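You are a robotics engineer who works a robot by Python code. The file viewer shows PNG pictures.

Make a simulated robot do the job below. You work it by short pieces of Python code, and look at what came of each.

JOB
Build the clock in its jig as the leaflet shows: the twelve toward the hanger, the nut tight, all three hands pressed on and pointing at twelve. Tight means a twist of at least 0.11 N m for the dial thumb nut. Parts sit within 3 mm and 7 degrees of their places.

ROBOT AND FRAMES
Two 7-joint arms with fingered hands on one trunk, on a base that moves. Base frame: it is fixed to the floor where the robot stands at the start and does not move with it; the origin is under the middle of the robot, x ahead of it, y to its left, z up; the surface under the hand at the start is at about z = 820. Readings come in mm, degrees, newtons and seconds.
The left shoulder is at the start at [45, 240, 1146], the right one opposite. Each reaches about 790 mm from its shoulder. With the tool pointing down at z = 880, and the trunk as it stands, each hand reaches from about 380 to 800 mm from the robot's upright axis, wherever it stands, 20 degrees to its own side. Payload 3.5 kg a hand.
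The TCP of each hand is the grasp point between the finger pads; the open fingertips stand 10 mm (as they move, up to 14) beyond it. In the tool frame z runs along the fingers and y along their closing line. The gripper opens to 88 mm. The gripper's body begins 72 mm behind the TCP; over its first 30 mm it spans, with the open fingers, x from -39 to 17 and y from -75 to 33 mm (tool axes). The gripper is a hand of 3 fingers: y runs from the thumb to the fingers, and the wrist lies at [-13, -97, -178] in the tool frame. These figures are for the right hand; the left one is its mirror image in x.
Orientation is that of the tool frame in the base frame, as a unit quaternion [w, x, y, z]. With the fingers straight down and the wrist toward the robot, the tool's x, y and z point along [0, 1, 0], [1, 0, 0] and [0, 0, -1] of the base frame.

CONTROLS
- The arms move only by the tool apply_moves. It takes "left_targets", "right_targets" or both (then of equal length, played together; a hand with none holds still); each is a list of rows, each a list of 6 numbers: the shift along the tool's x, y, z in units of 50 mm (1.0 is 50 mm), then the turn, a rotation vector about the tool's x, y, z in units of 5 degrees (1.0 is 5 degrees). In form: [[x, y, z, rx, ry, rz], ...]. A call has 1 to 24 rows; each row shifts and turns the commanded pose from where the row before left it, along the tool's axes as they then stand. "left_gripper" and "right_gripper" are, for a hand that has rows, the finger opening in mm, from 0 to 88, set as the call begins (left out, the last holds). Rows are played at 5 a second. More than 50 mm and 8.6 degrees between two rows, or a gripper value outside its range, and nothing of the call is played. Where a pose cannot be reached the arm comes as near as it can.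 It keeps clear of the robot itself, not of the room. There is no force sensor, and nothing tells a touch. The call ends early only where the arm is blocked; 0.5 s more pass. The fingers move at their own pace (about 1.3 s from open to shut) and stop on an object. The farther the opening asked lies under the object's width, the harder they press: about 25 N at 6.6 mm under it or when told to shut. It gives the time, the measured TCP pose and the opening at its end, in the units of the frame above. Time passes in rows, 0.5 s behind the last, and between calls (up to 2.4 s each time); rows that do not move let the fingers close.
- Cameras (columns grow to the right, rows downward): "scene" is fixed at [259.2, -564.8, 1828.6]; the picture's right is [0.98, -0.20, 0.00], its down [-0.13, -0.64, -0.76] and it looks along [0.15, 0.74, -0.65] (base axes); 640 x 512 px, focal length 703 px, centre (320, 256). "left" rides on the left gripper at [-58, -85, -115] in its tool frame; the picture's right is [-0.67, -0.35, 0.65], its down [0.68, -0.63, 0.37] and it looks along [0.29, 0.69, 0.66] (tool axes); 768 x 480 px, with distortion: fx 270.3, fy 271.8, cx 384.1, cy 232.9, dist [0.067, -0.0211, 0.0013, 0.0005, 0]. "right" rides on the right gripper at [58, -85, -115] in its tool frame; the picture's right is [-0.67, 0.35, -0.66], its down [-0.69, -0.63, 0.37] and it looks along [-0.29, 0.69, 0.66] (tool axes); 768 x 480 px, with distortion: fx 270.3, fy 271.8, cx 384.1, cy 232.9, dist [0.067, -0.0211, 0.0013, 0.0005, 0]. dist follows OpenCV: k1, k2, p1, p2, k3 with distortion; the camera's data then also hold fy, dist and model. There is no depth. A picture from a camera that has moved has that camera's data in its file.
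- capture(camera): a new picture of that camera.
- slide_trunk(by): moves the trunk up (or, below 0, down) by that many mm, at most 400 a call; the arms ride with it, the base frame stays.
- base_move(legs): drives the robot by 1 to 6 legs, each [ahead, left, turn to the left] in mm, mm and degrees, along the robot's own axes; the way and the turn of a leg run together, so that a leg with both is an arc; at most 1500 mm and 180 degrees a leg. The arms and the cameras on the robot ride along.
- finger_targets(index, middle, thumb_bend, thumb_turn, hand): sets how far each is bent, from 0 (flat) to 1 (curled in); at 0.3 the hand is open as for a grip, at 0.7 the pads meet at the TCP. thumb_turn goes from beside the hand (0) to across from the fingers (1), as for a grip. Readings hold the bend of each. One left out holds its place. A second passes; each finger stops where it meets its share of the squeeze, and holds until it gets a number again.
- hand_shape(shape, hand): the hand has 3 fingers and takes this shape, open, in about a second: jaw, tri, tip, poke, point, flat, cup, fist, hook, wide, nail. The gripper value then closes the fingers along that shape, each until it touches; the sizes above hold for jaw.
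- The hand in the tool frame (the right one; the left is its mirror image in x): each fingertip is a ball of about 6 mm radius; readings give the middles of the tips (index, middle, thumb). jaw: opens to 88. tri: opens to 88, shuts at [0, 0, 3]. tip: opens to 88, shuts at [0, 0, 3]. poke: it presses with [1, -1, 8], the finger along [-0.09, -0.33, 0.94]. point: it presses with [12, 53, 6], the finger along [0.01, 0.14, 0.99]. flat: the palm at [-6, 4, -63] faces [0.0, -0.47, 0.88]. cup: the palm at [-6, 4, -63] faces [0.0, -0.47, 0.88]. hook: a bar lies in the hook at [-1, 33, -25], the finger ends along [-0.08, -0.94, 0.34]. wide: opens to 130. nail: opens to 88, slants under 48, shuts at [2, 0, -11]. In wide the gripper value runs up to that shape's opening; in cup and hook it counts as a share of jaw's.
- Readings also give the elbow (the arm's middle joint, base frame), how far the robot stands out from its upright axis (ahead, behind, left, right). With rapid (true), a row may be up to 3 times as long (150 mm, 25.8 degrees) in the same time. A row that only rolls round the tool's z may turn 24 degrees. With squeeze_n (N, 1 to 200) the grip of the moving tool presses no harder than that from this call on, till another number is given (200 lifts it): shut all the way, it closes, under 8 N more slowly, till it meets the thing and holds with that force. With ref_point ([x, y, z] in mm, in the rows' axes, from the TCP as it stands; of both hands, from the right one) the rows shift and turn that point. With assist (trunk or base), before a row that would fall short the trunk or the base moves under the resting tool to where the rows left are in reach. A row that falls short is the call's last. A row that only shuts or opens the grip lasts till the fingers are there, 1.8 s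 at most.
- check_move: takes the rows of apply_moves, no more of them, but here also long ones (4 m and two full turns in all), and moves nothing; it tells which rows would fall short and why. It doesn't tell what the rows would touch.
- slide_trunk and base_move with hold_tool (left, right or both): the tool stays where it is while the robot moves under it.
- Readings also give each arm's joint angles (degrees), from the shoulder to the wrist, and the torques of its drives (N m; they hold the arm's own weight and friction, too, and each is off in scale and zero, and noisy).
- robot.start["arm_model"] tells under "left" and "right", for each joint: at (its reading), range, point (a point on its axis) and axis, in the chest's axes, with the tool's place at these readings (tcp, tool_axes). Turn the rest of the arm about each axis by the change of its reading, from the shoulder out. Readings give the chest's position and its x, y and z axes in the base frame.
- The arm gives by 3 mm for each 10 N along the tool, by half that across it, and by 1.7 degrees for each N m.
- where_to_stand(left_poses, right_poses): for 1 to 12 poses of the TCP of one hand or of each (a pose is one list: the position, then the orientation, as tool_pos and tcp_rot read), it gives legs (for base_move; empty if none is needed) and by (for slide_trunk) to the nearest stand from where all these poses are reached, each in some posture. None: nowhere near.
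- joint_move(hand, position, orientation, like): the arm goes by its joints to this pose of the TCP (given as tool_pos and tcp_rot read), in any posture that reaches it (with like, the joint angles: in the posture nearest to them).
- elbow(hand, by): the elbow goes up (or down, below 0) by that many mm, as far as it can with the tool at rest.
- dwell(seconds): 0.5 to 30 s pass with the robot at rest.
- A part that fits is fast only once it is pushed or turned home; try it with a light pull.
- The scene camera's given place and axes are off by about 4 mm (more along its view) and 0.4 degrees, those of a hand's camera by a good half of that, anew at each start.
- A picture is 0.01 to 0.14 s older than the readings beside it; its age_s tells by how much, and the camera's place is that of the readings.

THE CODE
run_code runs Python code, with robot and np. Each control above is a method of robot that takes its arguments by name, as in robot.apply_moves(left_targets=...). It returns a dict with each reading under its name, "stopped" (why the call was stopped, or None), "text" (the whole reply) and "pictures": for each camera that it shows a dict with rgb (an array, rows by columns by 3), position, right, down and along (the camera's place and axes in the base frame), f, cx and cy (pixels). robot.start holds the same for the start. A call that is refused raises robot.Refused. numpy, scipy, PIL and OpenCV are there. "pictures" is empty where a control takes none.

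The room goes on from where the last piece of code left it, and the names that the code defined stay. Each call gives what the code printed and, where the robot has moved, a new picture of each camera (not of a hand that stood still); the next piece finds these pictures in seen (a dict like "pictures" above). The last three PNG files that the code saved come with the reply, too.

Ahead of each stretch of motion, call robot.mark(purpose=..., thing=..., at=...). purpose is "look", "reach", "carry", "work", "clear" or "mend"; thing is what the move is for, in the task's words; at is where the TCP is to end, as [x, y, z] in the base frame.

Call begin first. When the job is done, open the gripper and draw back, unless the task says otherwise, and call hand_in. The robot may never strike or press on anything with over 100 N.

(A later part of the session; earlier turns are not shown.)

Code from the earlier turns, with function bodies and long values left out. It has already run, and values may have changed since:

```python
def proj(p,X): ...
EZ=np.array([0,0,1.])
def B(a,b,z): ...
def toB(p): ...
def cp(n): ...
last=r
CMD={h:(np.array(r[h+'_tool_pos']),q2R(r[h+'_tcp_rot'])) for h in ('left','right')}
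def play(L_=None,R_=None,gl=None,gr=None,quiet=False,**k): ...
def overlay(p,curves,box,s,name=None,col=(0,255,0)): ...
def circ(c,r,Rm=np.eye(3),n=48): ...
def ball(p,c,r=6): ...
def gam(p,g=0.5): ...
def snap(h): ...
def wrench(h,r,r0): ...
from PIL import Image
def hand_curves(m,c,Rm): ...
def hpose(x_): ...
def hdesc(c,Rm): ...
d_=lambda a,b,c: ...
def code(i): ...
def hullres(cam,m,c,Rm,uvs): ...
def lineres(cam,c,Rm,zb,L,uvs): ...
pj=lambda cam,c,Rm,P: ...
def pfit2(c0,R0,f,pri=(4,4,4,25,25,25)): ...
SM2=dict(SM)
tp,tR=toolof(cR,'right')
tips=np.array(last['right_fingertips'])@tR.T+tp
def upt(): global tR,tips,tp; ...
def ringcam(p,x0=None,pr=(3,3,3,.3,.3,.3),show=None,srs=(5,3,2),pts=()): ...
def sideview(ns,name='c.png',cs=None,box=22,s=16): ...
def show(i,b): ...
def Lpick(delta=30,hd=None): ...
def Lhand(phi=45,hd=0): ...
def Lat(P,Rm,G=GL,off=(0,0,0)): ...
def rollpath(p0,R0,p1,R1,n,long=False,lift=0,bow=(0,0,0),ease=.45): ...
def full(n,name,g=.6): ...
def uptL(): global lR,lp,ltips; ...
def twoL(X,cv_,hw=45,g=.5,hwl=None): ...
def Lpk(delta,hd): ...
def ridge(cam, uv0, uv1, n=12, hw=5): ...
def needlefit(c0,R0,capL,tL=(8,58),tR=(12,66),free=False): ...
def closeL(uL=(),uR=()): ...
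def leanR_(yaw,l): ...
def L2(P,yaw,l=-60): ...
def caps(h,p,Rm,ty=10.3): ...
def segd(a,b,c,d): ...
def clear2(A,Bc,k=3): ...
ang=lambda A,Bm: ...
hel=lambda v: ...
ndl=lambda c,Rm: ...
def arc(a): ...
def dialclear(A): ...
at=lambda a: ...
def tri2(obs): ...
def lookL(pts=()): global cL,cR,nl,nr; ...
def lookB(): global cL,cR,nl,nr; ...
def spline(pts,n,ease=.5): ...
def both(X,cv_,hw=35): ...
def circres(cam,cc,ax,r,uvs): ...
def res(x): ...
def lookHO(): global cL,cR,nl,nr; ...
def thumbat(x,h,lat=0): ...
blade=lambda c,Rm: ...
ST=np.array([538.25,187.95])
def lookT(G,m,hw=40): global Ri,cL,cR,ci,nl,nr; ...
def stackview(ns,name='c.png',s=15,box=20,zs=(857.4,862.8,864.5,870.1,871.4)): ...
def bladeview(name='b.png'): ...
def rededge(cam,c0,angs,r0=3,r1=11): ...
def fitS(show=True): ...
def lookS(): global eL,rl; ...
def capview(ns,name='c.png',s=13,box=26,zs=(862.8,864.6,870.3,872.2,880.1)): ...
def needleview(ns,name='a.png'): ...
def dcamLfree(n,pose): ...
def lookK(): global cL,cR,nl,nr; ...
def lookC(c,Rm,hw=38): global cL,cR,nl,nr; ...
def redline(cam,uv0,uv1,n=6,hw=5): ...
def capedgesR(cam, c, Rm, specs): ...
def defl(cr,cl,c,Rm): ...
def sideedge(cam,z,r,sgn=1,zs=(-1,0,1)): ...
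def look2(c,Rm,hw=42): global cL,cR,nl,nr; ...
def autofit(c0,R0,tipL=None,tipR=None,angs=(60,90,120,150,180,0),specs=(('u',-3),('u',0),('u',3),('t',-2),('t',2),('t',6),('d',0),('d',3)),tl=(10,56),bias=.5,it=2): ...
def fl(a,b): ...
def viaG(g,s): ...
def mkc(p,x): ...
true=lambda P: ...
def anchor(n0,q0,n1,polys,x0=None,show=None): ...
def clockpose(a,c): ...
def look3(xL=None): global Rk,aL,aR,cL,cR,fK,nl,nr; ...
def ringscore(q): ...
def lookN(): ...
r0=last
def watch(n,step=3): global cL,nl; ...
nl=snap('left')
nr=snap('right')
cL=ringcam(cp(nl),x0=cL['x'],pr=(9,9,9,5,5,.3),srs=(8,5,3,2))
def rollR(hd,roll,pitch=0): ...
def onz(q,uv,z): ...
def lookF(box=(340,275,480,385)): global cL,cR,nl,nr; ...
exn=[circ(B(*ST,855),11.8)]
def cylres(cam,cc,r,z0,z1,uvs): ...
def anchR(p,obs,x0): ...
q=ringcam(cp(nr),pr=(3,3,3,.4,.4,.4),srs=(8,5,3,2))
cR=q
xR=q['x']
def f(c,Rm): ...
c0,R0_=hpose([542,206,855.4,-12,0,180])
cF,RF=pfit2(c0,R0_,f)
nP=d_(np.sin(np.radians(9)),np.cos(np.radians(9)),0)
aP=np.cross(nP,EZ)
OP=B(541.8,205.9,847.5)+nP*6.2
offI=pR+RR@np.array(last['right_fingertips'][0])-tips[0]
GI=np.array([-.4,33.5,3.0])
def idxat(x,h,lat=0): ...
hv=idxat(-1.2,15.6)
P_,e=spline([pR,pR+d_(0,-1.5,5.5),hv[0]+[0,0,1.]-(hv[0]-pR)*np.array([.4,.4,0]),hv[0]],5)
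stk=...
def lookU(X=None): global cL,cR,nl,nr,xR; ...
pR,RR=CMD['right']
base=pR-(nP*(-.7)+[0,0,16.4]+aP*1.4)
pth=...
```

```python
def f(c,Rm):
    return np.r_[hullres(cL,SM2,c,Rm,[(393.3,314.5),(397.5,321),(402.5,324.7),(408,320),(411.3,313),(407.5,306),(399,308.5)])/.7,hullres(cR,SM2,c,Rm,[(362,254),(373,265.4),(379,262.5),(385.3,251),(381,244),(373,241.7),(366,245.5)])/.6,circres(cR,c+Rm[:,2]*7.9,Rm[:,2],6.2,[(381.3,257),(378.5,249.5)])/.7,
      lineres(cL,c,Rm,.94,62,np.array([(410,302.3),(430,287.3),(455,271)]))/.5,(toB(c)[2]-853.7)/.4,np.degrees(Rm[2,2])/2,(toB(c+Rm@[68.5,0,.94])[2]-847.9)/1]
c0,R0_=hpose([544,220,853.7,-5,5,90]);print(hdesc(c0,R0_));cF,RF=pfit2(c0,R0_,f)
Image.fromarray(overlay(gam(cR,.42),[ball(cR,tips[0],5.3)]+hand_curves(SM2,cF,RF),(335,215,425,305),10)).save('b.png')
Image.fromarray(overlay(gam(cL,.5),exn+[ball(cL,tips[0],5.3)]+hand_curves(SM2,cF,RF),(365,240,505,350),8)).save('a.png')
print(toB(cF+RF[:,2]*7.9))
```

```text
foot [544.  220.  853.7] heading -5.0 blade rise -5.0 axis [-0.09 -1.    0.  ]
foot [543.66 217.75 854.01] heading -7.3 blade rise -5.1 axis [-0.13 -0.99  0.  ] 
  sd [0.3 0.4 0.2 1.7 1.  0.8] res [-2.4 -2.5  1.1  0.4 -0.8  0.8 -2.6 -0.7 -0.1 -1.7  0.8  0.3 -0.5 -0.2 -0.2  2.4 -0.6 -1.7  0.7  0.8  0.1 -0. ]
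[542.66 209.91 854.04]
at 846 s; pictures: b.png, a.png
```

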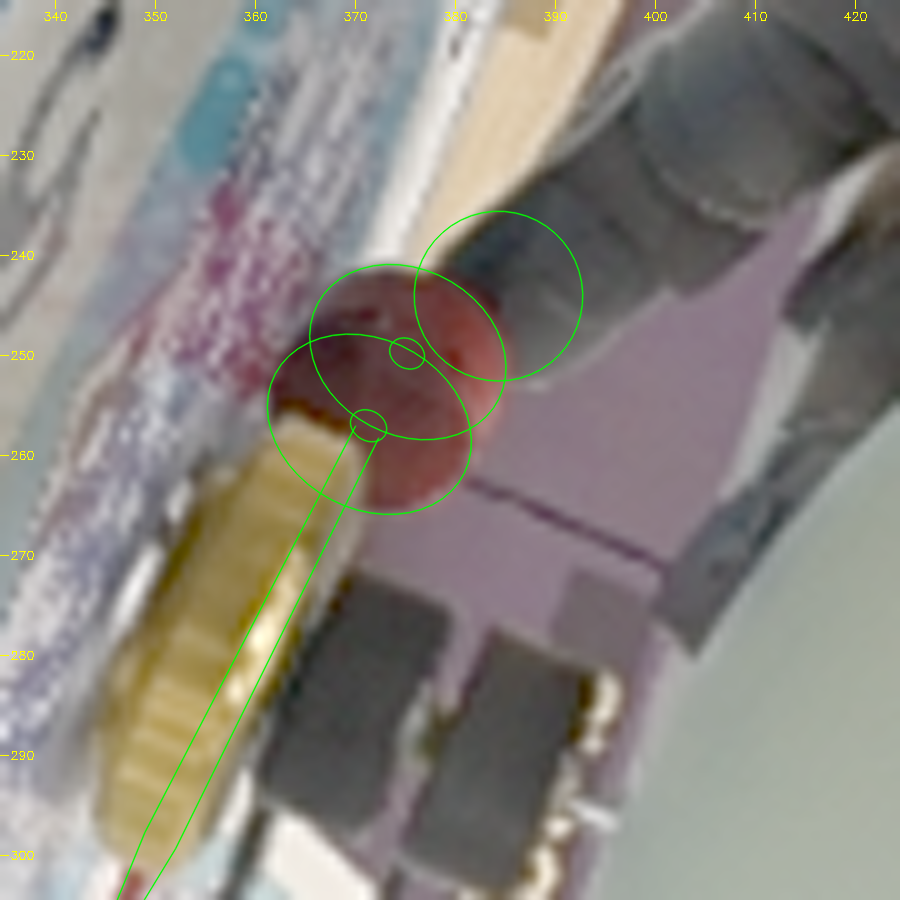

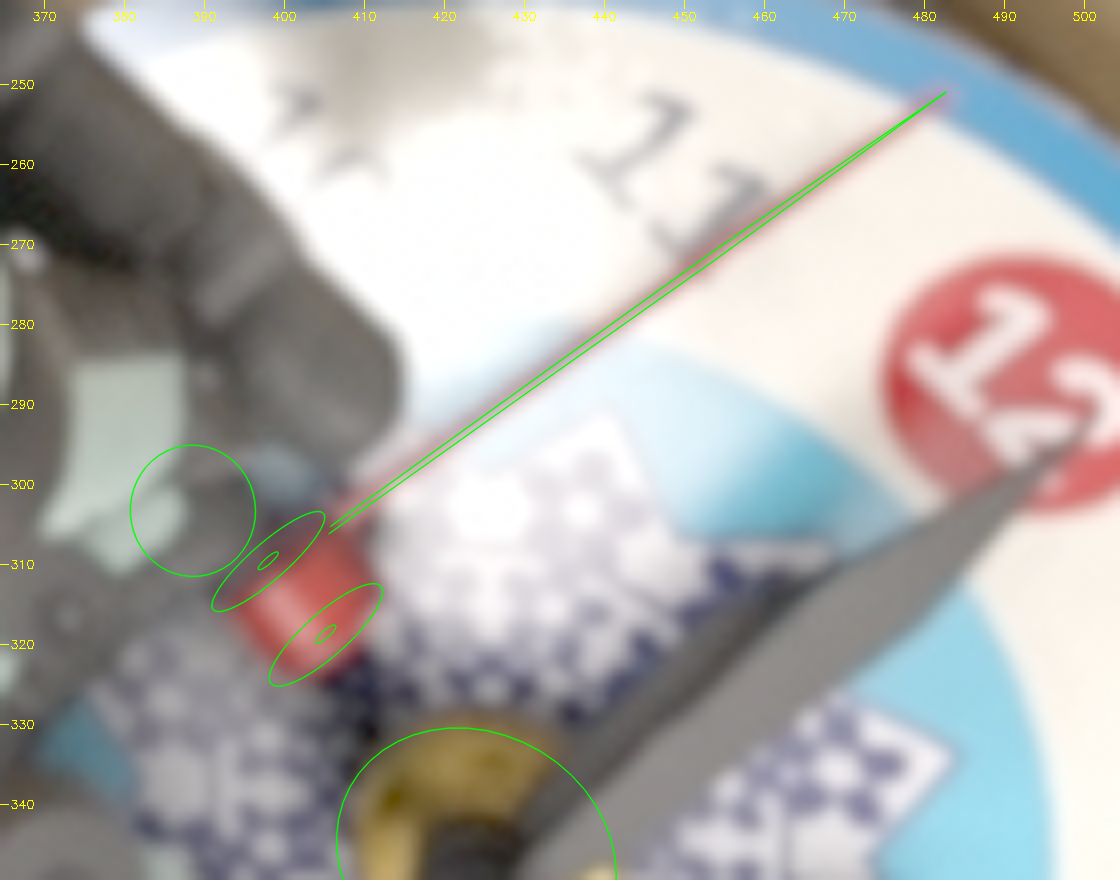

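```python
nP=-RF[:,2].copy();nP[2]=0;nP/=np.linalg.norm(nP);aP=np.cross(nP,EZ);OP=B(543.8,217.6,847.5)
pR,RR=CMD['right'];GI=np.array([-.3,32.9,3.0]);offI=d_(0.1,-1.6,2.5)
hv=idxat(-2.2,20.2,.5)
P_,e=spline([pR,idxat(8.5,15)[0],idxat(5,20.3,.3)[0],idxat(0,21.8,.5)[0],hv[0]],6)
for p_ in list(P_)+[idxat(12,17)[0]]:
    Bq=caps('right',p_-offI,RR,34);print(toB(p_).round(1),clear2(Bq,stk,2),'|',clear2(Bq,caps('left',*CMD['left'],6),1),'|',dialclear(Bq))
play(R_=[(p_,RR) for p_ in P_])
lookU()
d=tp+tR@GI-OP;print('nominal x %.1f h %.1f lat %.1f'%(d@nP,d[2],d@aP))
```

```text
[545.7 191.9 864.3] m2-pin 8.0 m2-hub 9.0 | it-it 23.3 | tt 6.1
[545.7 190.6 867.1] m2-pin 9.6 m2-hub 11.3 | it-it 22.2 | tt 9.0
[545.6 188.6 870.1] m2-pin 11.8 m2-hub 14.0 | it-it 21.7 | tt 11.9
[545.3 185.3 872.1] m2-pin 13.6 m2-hub 16.1 | it-it 22.6 | tt 14.0
[545.  182.4 871.9] m2-pin 13.9 m2-hub 16.3 | it-it 24.5 | tt 13.8
[544.8 180.7 870.6] m2-pin 13.2 it-nut 14.8 | it-it 26.2 | tt 12.4
[546.1 194.9 867.4] m2-pin 9.2 m2-hub 11.1 | it-it 20.3 | tt 9.2
t 849.9 chest [25.0, 127.2, 1147.9]
right [435.2 373.5 869.3] B [544.06 181.38 869.3 ] err [-0.95  0.31 -1.28] rot err [ 0.04  0.06 -0.06] w 52.9 
   q [73.6, 33.9, -89.0, 109.7, 5.7, -53.1, 33.6] el [449.5, -38.9, 1051.2] tips [[1.2, 31.3, 2.7], [-7.3, -3.6, -41.2], [0.1, -34.1, 2.5]]
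ringcam [-1.05 -0.07 -0.55  0.25  0.16 -0.01] n 222 mad 1.01 sd [0.7  0.72 0.54]
ringcam [-0.23  0.26 -1.02  0.02 -0.11  0.02] n 191 mad 0.33 sd [0.66 0.73 0.1 ]
R369 L367 idx [542.36 214.5  866.03] thumb [549.73 149.51 865.33] G3 [546.24 183.26 866.27] cmd-true [ 0.84 -2.42  3.  ] [[1.2, 31.3, 2.7], [-7.3, -3.6, -41.2], [0.1, -34.1, 2.5]] 52.9
F right [-2.1 -1.9  1.5]
idx rel O: x -3.3 h 18.5 lat -1.0
nominal x -1.5 h 19.7 lat -0.4
at 850 s; pictures: scene, right, a.png, b.png
```

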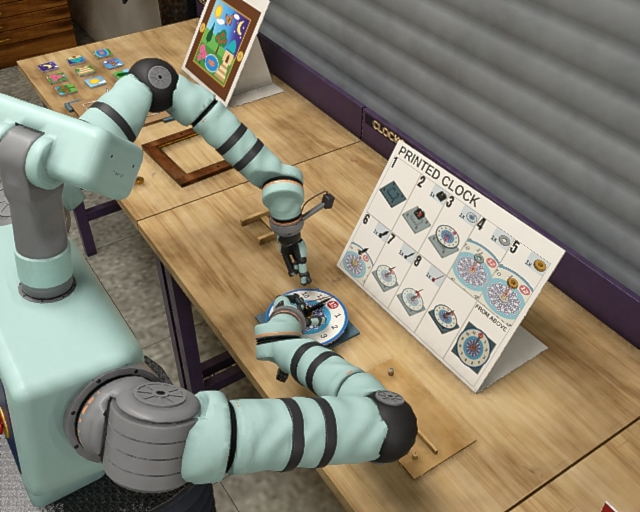

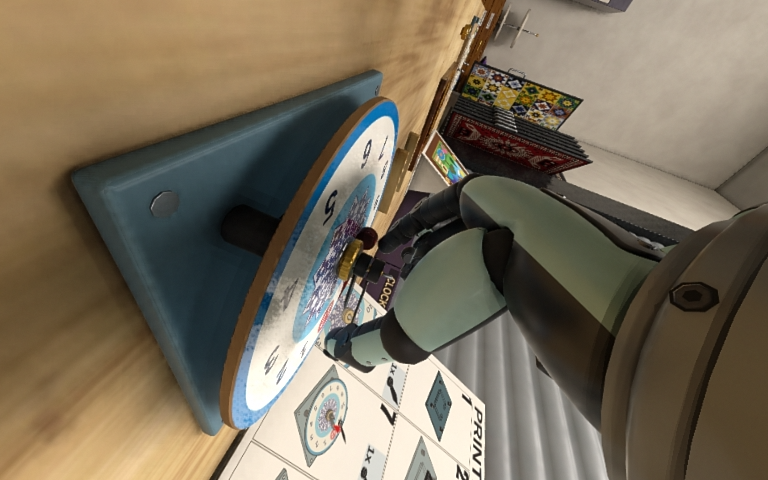

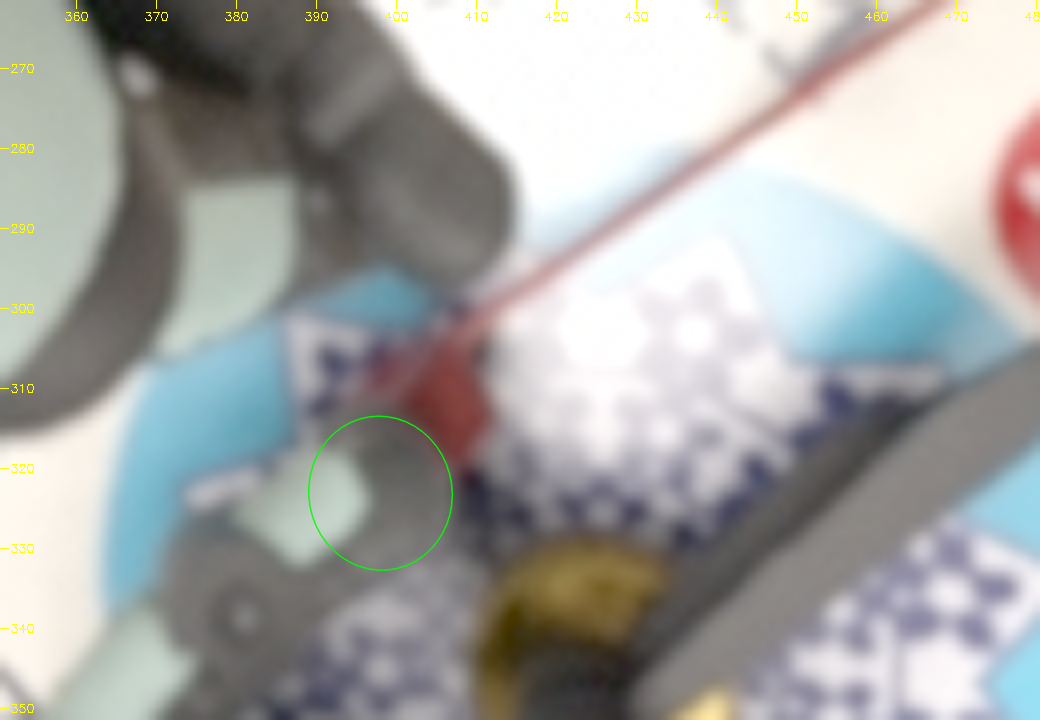

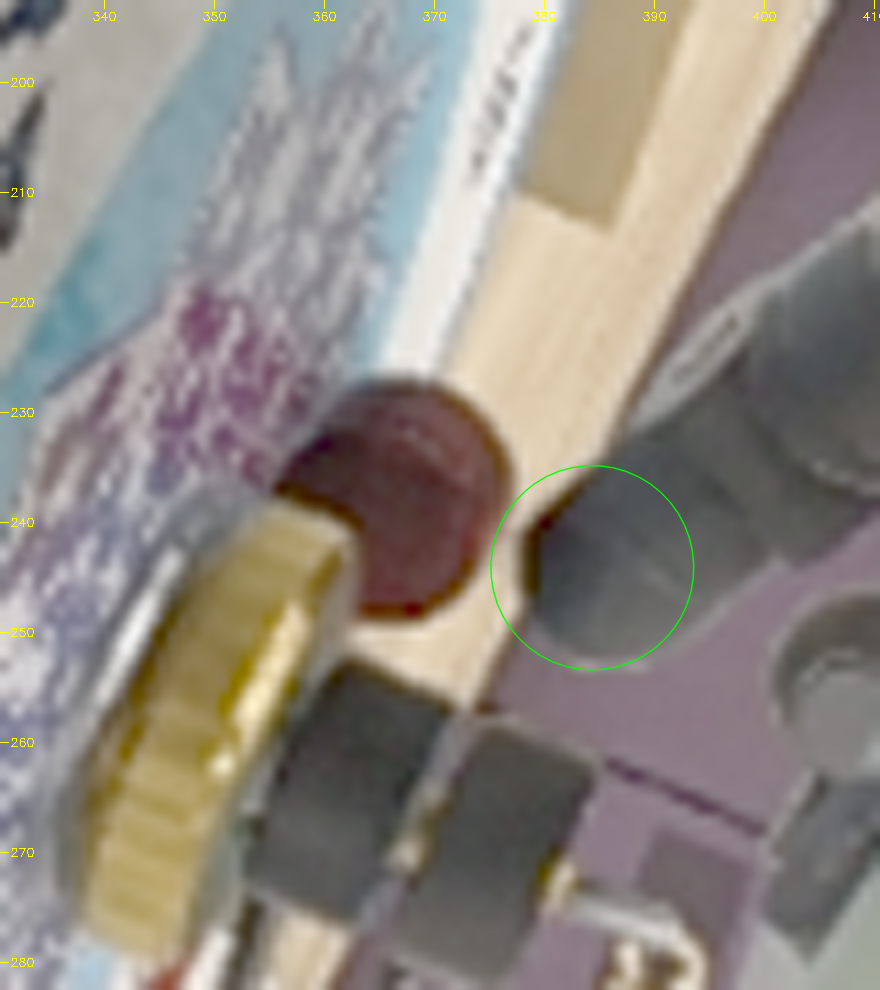

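```python
pR,RR=CMD['right'];base=pR-(nP*(-2.4)+[0,0,19.7]+aP*(-.7))
pth=[(-2.1,18.2),(-2,16.7),(-1,16.8),(.2,16.9),(1.3,16.9),(2.4,16.9),(3.5,16.85),(4.7,16.7),(5.8,16.5),(7,16.3),(8.2,16.2),(9.6,16.4),(11,17),(12.5,18)]
play(R_=[(base+nP*x+[0,0,h]+aP*.4,RR) for x,h in pth])
lookU()
```

```text
t 855.1 chest [25.0, 127.3, 1147.9]
right [434.1 387.2 867.9] B [548.22 194.48 867.9 ] err [ 0.73 -0.67 -0.98] rot err [ 0.04  0.06 -0.06] w 58.3 
   q [74.1, 31.3, -88.7, 107.0, 6.6, -53.0, 33.1] el [444.8, -26.7, 1051.2] tips [[-1.0, 33.4, 3.6], [-7.3, -3.6, -41.2], [0.1, -34.1, 2.5]]
ringcam [ 0.57 -1.   -1.91  0.21  0.71  0.02] n 218 mad 1.01 sd [0.69 0.7  0.56]
ringcam [-0.52  1.17 -1.39 -0.03  0.01  0.05] n 198 mad 0.33 sd [0.58 0.72 0.08]
R370 L368 idx [547.68 230.84 866.82] thumb [553.41 163.6  864.61] G3 [549.92 197.36 865.56] cmd-true [ 0.13 -1.87  2.02] [[-1.0, 33.4, 3.6], [-7.3, -3.6, -41.2], [0.1, -34.1, 2.5]] 58.3
F right [-1.3 -1.3  1. ]
idx rel O: x 13.6 h 19.3 lat 2.2
at 855 s; pictures: scene, right, a.png, b.png
```

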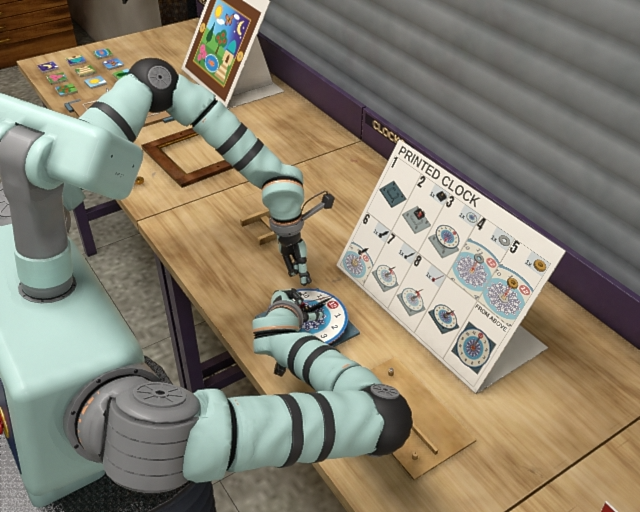

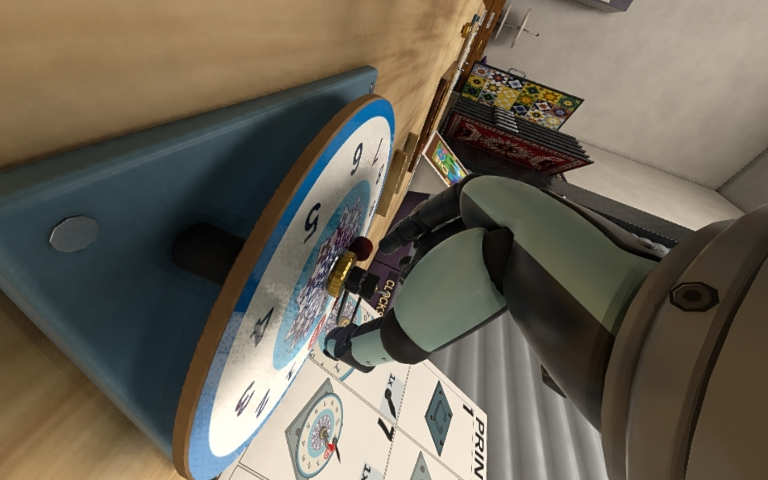

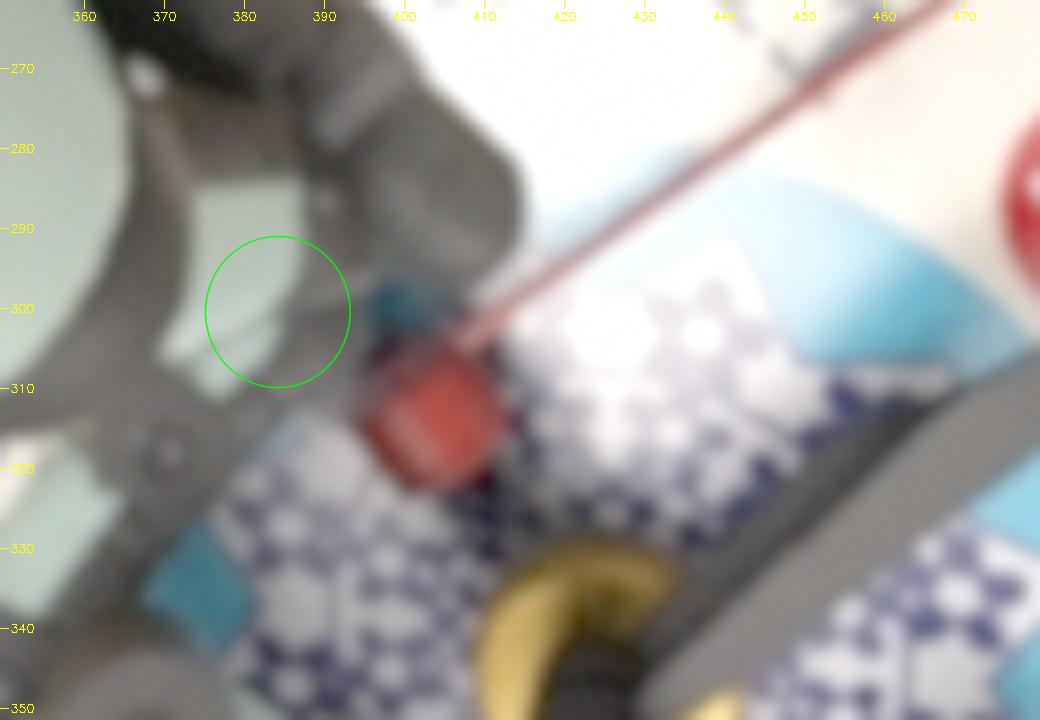

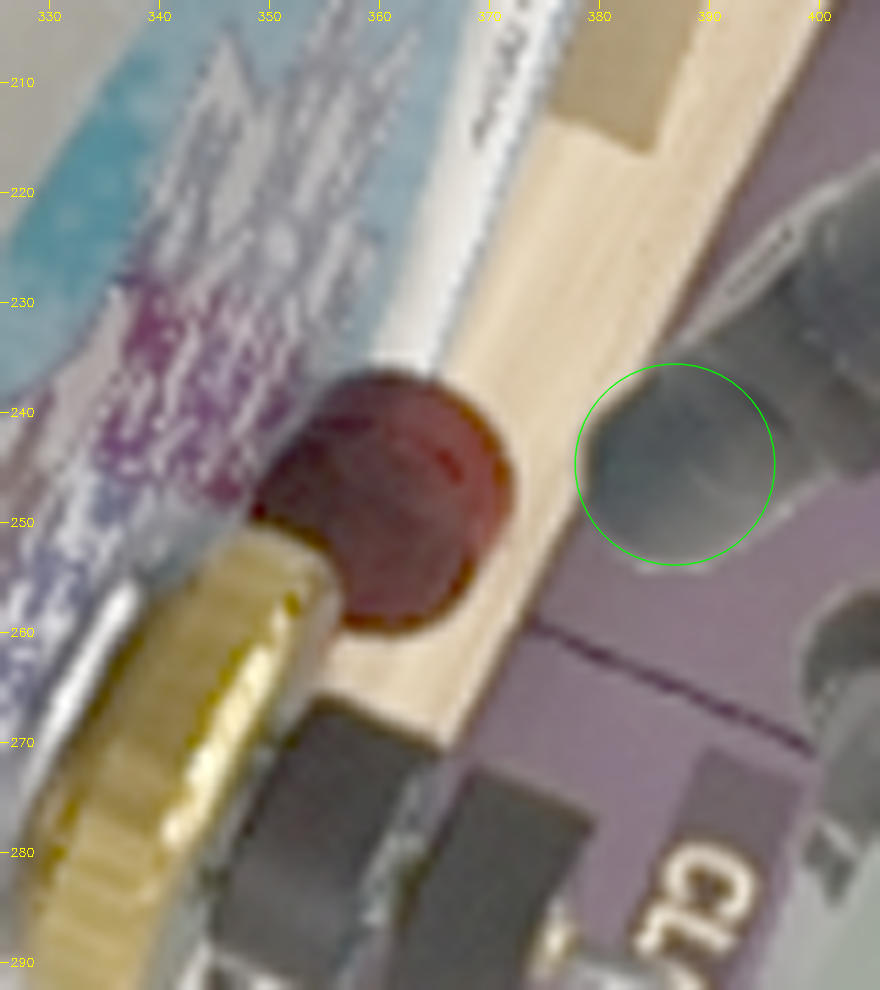

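```python
pR,RR=CMD['right'];offI=d_(0.3,-1.9,2.5)
hv=idxat(-15.,14.2,0)
P_,e=spline([pR,idxat(4,21.3)[0],idxat(-6,21.8)[0],idxat(-13.3,19)[0],hv[0]],7)
for p_ in list(P_)+[idxat(-14.3,12.6)[0]]:
    Bq=caps('right',p_-offI,RR,33);print(toB(p_).round(1),clear2(Bq,stk,3),'|',dialclear(Bq))
play(R_=[(p_,RR) for p_ in P_])
lookU(OP+nP*(-4)+[0,0,8])
d=tp+tR@GI-OP;print('nominal x %.1f h %.1f lat %.1f'%(d@nP,d[2],d@aP))
```

```text
[546.9 192.4 870. ] m2-pin 10.6 m2-hub 13.0 tt-nut 14.4 | tt 11.8
[545.7 188.2 871.3] m2-pin 12.7 m2-hub 15.1 tt-nut 18.0 | tt 13.2
[544.7 183.  872.2] m2-pin 14.4 m2-hub 16.8 it-nut 16.9 | tt 14.1
[544.1 177.2 872.2] it-nut 12.0 it-hub 12.4 it-min 14.6 | tt 14.1
[543.4 171.5 870.9] it-nut 6.7 it-hub 6.7 it-min 9.0 | tt 12.8
[543.  168.6 867.8] it-nut 2.4 it-hub 3.8 it-min 6.1 | tt 9.7
[542.9 167.8 864.6] it-nut -0.1 it-hub 3.0 it-min 5.8 | tt 6.5
[543.  168.5 863. ] it-nut -0.3 it-hub 3.7 i2-nut 6.7 | tt 4.9
t 859.0 chest [25.0, 127.2, 1148.0]
right [438.9 360.5 862.5] B [542.58 167.94 862.5 ] err [-0.37  0.01 -2.08] rot err [ 0.04  0.06 -0.06] w 58.3 
   q [72.4, 35.9, -89.5, 110.8, 3.5, -52.0, 34.0] el [454.0, -54.5, 1050.4] tips [[-1.0, 33.4, 3.6], [-7.3, -3.6, -41.2], [0.1, -34.1, 2.5]]
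ringcam [-1.03  0.55 -0.82  0.09  0.12 -0.02] n 234 mad 0.97 sd [0.66 0.72 0.52]
ringcam [ 0.45  0.68 -1.18 -0.06 -0.    0.01] n 177 mad 0.34 sd [0.75 0.73 0.13]
R371 L369 idx [542.81 203.48 861.61] thumb [548.44 136.23 859.46] G3 [544.99 169.99 860.38] cmd-true [ 0.18 -2.08  2.9 ] [[-1.0, 33.4, 3.6], [-7.3, -3.6, -41.2], [0.1, -34.1, 2.5]] 58.3
F right [-0.7 -0.1  0.8]
idx rel O: x -14.1 h 14.1 lat 0.8
nominal x -14.8 h 13.8 lat 0.1
at 859 s; pictures: scene, right, a.png, b.png
```

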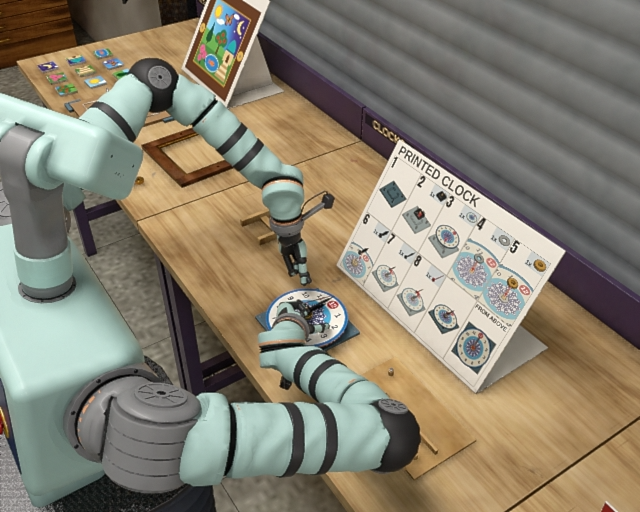

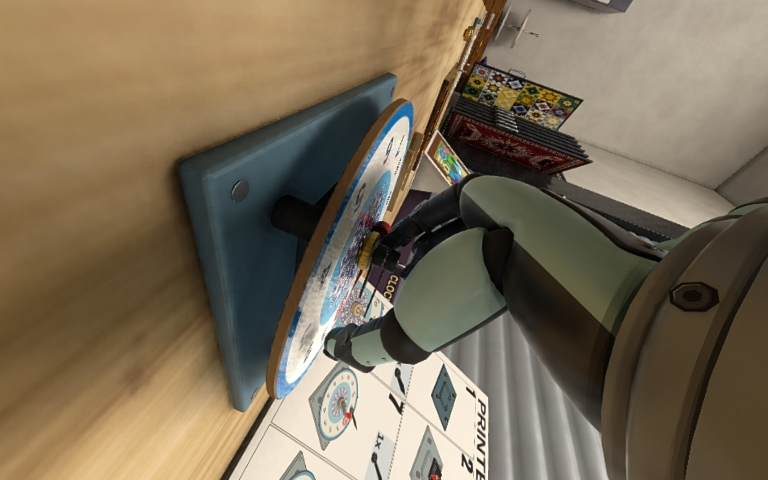

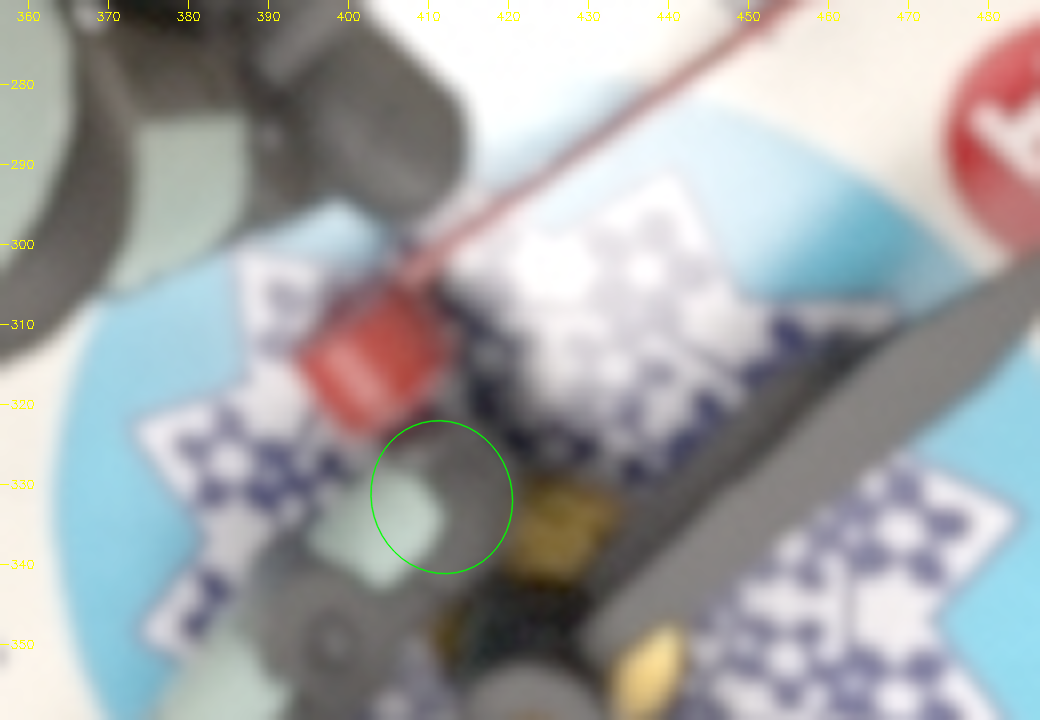

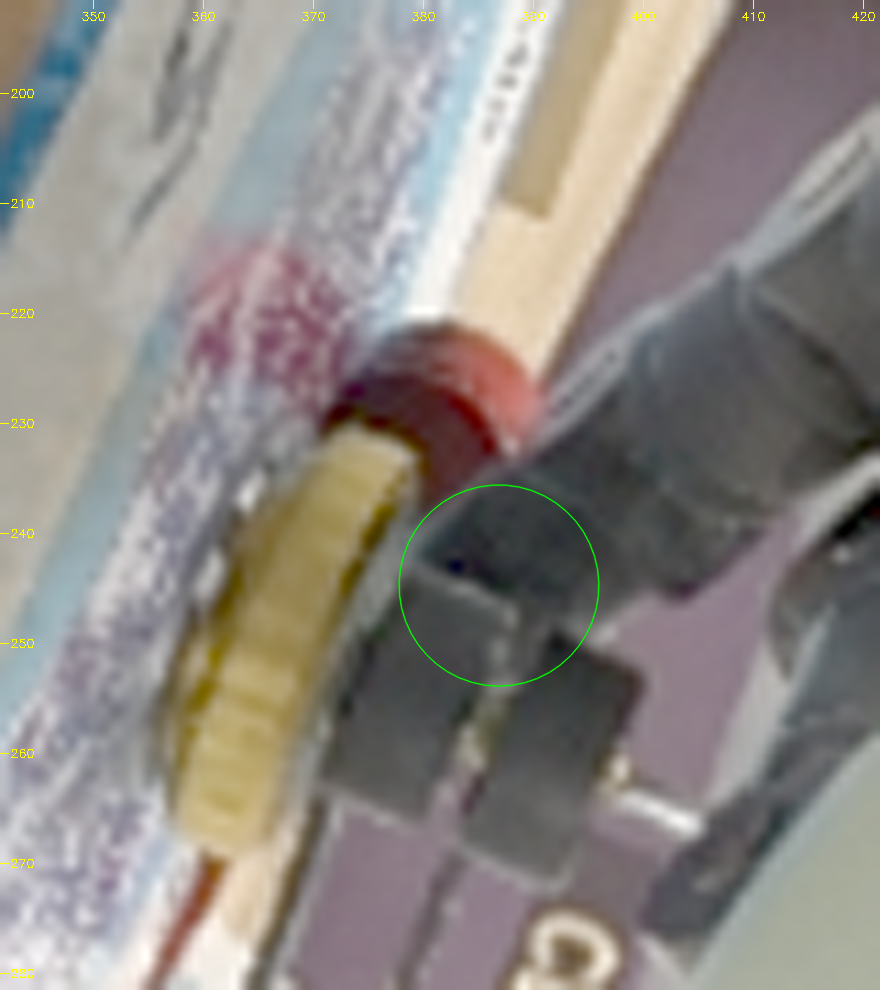

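```python
pR,RR=CMD['right'];base=pR-(nP*(-14.5)+[0,0,13.9]+aP*(.4))
pth=[(-13.8,12.6),(-12.7,12.0),(-11.4,12.5),(-10.1,13.3),(-8.6,14.1),(-7,14.7),(-5.3,15.1),(-3.6,15.3),(-1.8,15.6)]
play(R_=[(base+nP*x+[0,0,h]+aP*.2,RR) for x,h in pth])
lookU()
```

```text
t 863.3 chest [24.9, 127.3, 1148.0]
right [433.4 372.7 865.6] B [542.09 181.32 865.6 ] err [-2.4  -0.01 -0.68] rot err [ 0.04  0.06 -0.06] w 58.3 
   q [73.1, 33.8, -89.1, 109.2, 5.0, -52.7, 33.6] el [449.1, -40.0, 1051.4] tips [[-1.0, 33.4, 3.6], [-7.3, -3.6, -41.2], [0.1, -34.1, 2.5]]
ringcam [-1.45 -0.03 -0.3   0.33  0.04 -0.02] n 226 mad 1.10 sd [0.72 0.72 0.54]
ringcam [-0.96  0.78 -1.41  0.03 -0.08  0.05] n 178 mad 0.33 sd [0.68 0.74 0.1 ]
R372 L370 idx [544.04 216.2  863.87] thumb [549.76 148.96 861.64] G3 [546.27 182.71 862.6 ] cmd-true [ 0.3  -2.18  2.38] [[-1.0, 33.4, 3.6], [-7.3, -3.6, -41.2], [0.1, -34.1, 2.5]] 58.3
F right [-1.1 -1.   0.8]
idx rel O: x -1.4 h 16.4 lat 0.4
at 864 s; pictures: scene, right, a.png, b.png
```

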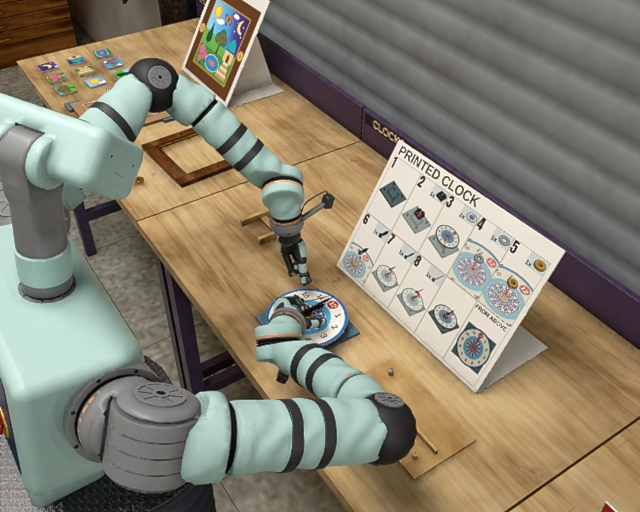

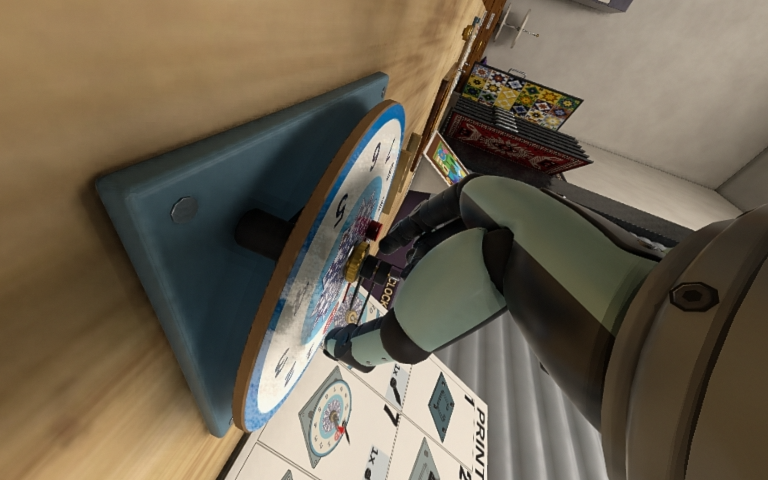

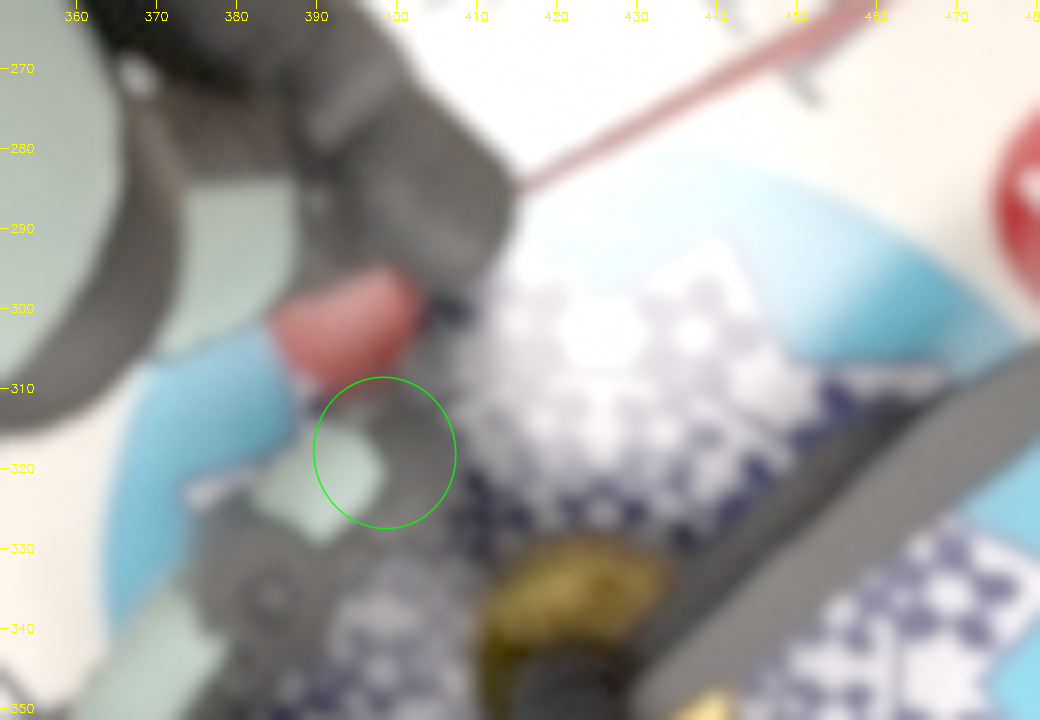

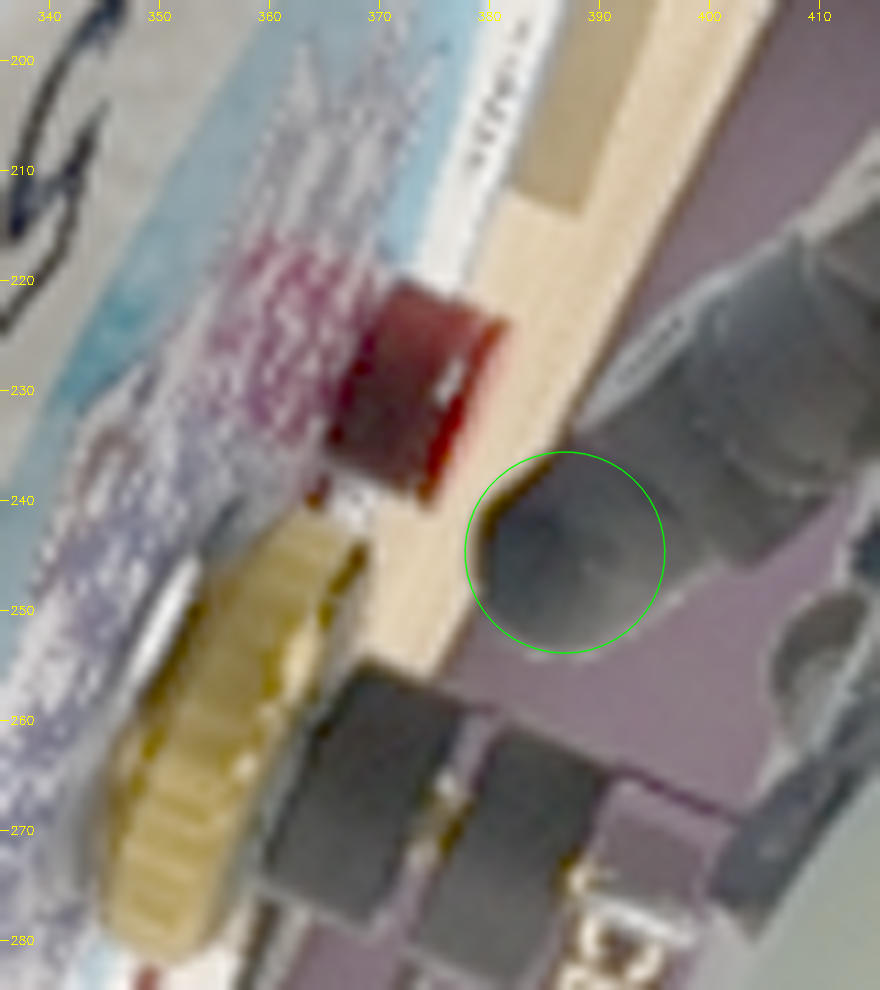

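```python
def f(c,Rm):
    return np.r_[hullres(cL,SM2,c,Rm,[(384.5,303),(387,308.5),(391,311.3),(398,309.5),(402.5,302)])/.7,hullres(cR,SM2,c,Rm,[(376,221.7),(380,223.5),(368,237.8),(372,239.3),(378.5,232.5)])/.5,
      lineres(cL,c,Rm,.94,62,np.array([(418,284),(435,274.5),(452,265)]))/.5,(toB(c)[2]-847.5)/.3,np.degrees(Rm[2,:2])/.7]
c0,R0_=hpose([546,226,847.5,-12,0,0]);cS,RS_=pfit2(c0,R0_,f)
Image.fromarray(overlay(gam(cR,.42),[ball(cR,tips[0],5.3)]+hand_curves(SM2,cS,RS_),(335,205,425,295),10)).save('b.png')
Image.fromarray(overlay(gam(cL,.5),exn+[ball(cL,tips[0],5.3)]+hand_curves(SM2,cS,RS_),(365,230,505,340),8)).save('a.png')
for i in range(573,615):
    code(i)
```

```text
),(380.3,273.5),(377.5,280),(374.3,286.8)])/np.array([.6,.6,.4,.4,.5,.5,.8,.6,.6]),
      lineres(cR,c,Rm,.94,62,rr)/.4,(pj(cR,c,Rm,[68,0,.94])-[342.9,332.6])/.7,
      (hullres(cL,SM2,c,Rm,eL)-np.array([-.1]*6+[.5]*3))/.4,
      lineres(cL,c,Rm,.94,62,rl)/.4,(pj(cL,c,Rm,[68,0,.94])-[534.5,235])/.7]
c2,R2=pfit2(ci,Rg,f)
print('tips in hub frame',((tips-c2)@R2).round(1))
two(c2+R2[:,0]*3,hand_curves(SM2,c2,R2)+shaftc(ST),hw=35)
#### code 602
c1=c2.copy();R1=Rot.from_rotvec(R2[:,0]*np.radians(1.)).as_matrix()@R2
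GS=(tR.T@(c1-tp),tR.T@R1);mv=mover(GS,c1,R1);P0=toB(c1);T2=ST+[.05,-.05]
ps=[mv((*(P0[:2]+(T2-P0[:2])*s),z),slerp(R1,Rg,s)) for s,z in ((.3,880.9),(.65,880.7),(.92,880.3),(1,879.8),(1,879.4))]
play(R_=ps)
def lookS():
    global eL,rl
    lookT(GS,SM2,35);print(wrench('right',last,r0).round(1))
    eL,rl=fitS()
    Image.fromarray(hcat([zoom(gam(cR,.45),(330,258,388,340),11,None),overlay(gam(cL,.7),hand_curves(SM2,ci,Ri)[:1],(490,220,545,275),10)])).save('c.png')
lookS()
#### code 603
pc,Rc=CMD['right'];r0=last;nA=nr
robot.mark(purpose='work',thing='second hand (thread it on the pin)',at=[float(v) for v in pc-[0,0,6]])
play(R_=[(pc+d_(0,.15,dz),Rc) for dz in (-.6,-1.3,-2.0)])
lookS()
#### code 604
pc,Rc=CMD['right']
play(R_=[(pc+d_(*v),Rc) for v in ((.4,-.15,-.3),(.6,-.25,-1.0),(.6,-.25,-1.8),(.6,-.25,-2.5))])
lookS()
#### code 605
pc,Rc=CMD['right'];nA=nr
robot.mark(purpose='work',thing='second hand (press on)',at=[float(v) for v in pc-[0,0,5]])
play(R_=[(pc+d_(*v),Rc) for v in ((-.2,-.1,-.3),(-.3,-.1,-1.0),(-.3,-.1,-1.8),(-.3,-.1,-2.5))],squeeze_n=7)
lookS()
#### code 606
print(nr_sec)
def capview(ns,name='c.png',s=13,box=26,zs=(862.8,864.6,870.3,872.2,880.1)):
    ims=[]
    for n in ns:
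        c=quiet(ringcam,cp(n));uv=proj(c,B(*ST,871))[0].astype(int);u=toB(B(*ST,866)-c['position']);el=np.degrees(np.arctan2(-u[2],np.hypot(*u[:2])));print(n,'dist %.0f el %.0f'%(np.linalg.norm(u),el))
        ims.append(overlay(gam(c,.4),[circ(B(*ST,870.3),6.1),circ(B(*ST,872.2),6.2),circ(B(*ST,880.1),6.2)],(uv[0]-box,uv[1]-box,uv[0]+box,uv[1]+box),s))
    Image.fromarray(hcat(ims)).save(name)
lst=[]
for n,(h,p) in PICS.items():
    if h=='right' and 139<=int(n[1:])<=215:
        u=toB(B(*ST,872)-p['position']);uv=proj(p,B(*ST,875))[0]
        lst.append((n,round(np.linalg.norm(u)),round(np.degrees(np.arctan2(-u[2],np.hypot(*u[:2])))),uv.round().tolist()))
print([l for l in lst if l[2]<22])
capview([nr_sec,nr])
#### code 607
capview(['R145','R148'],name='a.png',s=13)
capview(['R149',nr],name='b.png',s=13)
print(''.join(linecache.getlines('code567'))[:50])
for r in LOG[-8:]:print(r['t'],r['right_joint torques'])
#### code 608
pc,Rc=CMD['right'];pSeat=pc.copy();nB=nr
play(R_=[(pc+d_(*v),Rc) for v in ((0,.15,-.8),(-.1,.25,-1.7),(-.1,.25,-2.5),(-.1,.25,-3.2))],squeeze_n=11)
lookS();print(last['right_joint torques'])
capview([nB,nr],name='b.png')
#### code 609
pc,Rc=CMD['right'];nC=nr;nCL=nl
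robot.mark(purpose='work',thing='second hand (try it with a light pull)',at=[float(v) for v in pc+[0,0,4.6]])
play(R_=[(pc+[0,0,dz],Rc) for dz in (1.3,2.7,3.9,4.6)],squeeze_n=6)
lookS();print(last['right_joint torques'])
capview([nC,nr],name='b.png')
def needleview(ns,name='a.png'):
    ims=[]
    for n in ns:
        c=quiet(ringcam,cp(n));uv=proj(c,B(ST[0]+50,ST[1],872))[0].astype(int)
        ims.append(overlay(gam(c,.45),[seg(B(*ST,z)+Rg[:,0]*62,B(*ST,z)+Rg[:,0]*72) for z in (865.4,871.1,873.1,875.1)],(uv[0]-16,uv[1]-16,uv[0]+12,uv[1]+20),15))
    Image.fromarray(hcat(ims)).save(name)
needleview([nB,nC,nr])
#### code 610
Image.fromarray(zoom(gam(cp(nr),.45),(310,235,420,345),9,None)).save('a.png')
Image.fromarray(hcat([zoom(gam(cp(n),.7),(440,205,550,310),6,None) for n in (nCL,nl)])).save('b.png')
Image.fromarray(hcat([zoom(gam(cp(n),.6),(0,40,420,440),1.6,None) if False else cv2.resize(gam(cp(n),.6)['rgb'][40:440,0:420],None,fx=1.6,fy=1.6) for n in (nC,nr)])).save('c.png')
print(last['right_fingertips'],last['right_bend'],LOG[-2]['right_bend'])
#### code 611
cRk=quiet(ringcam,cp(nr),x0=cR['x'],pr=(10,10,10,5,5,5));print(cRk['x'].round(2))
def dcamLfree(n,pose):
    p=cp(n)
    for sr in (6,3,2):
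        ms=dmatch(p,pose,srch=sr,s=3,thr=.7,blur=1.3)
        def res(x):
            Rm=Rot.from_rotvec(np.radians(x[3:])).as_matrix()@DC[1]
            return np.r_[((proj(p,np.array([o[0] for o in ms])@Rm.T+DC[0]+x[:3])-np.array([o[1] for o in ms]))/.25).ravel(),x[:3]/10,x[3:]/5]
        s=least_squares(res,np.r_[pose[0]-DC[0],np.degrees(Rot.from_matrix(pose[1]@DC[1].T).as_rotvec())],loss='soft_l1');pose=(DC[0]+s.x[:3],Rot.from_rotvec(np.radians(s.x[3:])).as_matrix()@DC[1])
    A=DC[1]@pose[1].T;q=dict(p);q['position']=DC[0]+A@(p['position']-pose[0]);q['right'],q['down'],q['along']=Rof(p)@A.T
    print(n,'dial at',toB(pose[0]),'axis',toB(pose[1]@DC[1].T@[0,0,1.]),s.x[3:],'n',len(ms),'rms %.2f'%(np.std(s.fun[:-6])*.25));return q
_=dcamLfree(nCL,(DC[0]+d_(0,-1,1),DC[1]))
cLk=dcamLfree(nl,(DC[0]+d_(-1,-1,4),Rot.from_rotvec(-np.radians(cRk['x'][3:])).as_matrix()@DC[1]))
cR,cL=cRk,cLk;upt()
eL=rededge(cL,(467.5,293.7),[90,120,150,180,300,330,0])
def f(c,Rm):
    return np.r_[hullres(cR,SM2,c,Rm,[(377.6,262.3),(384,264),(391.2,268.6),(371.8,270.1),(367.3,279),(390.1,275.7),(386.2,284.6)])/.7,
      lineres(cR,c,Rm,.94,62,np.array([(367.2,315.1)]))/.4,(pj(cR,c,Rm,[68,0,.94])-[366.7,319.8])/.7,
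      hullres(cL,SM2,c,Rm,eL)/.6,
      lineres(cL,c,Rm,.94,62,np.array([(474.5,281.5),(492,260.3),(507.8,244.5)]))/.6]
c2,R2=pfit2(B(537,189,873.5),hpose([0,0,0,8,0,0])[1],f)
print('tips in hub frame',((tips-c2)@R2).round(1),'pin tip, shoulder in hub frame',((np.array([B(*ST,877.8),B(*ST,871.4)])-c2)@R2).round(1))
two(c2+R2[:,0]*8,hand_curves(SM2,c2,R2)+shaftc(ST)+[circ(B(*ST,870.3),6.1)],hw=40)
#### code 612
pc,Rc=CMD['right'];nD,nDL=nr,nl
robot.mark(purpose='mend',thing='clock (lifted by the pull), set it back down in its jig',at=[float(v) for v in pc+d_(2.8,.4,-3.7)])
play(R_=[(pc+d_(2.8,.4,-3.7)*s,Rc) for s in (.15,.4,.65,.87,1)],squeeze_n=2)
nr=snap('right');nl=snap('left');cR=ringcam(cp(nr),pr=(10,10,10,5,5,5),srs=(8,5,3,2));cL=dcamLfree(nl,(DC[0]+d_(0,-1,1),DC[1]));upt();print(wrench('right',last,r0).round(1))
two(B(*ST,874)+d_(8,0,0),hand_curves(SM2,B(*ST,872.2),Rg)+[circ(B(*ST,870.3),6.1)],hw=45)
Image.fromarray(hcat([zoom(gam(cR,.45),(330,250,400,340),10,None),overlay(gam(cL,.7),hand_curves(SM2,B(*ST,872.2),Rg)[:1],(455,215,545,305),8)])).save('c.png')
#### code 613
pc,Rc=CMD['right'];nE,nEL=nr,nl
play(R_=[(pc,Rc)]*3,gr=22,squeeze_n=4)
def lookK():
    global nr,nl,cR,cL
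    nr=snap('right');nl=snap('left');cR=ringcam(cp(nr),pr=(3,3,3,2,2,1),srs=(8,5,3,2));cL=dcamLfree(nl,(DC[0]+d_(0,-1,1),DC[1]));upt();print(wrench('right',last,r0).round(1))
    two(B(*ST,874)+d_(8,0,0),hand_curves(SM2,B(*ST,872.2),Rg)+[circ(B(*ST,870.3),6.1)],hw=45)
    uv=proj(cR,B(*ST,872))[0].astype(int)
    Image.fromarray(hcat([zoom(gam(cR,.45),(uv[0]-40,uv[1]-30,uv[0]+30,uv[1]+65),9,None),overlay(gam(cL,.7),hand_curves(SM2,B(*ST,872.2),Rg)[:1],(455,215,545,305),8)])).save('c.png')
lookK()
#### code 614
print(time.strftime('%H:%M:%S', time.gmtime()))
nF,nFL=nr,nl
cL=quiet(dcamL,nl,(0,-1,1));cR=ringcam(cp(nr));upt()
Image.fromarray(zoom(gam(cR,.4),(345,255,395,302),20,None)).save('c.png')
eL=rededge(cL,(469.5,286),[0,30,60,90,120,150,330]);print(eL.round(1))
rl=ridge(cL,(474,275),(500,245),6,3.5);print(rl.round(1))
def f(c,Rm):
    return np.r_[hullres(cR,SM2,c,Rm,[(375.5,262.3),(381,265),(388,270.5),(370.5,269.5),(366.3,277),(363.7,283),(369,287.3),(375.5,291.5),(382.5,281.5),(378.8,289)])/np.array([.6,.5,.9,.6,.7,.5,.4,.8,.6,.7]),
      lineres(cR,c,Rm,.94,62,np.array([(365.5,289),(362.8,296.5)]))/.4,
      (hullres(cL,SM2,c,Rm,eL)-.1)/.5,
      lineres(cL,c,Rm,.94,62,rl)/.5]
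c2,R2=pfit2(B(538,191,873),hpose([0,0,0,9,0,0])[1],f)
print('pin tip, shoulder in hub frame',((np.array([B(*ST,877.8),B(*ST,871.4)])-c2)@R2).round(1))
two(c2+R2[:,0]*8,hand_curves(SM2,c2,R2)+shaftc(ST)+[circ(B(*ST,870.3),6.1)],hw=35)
at 864 s; pictures: b.png, a.png
```

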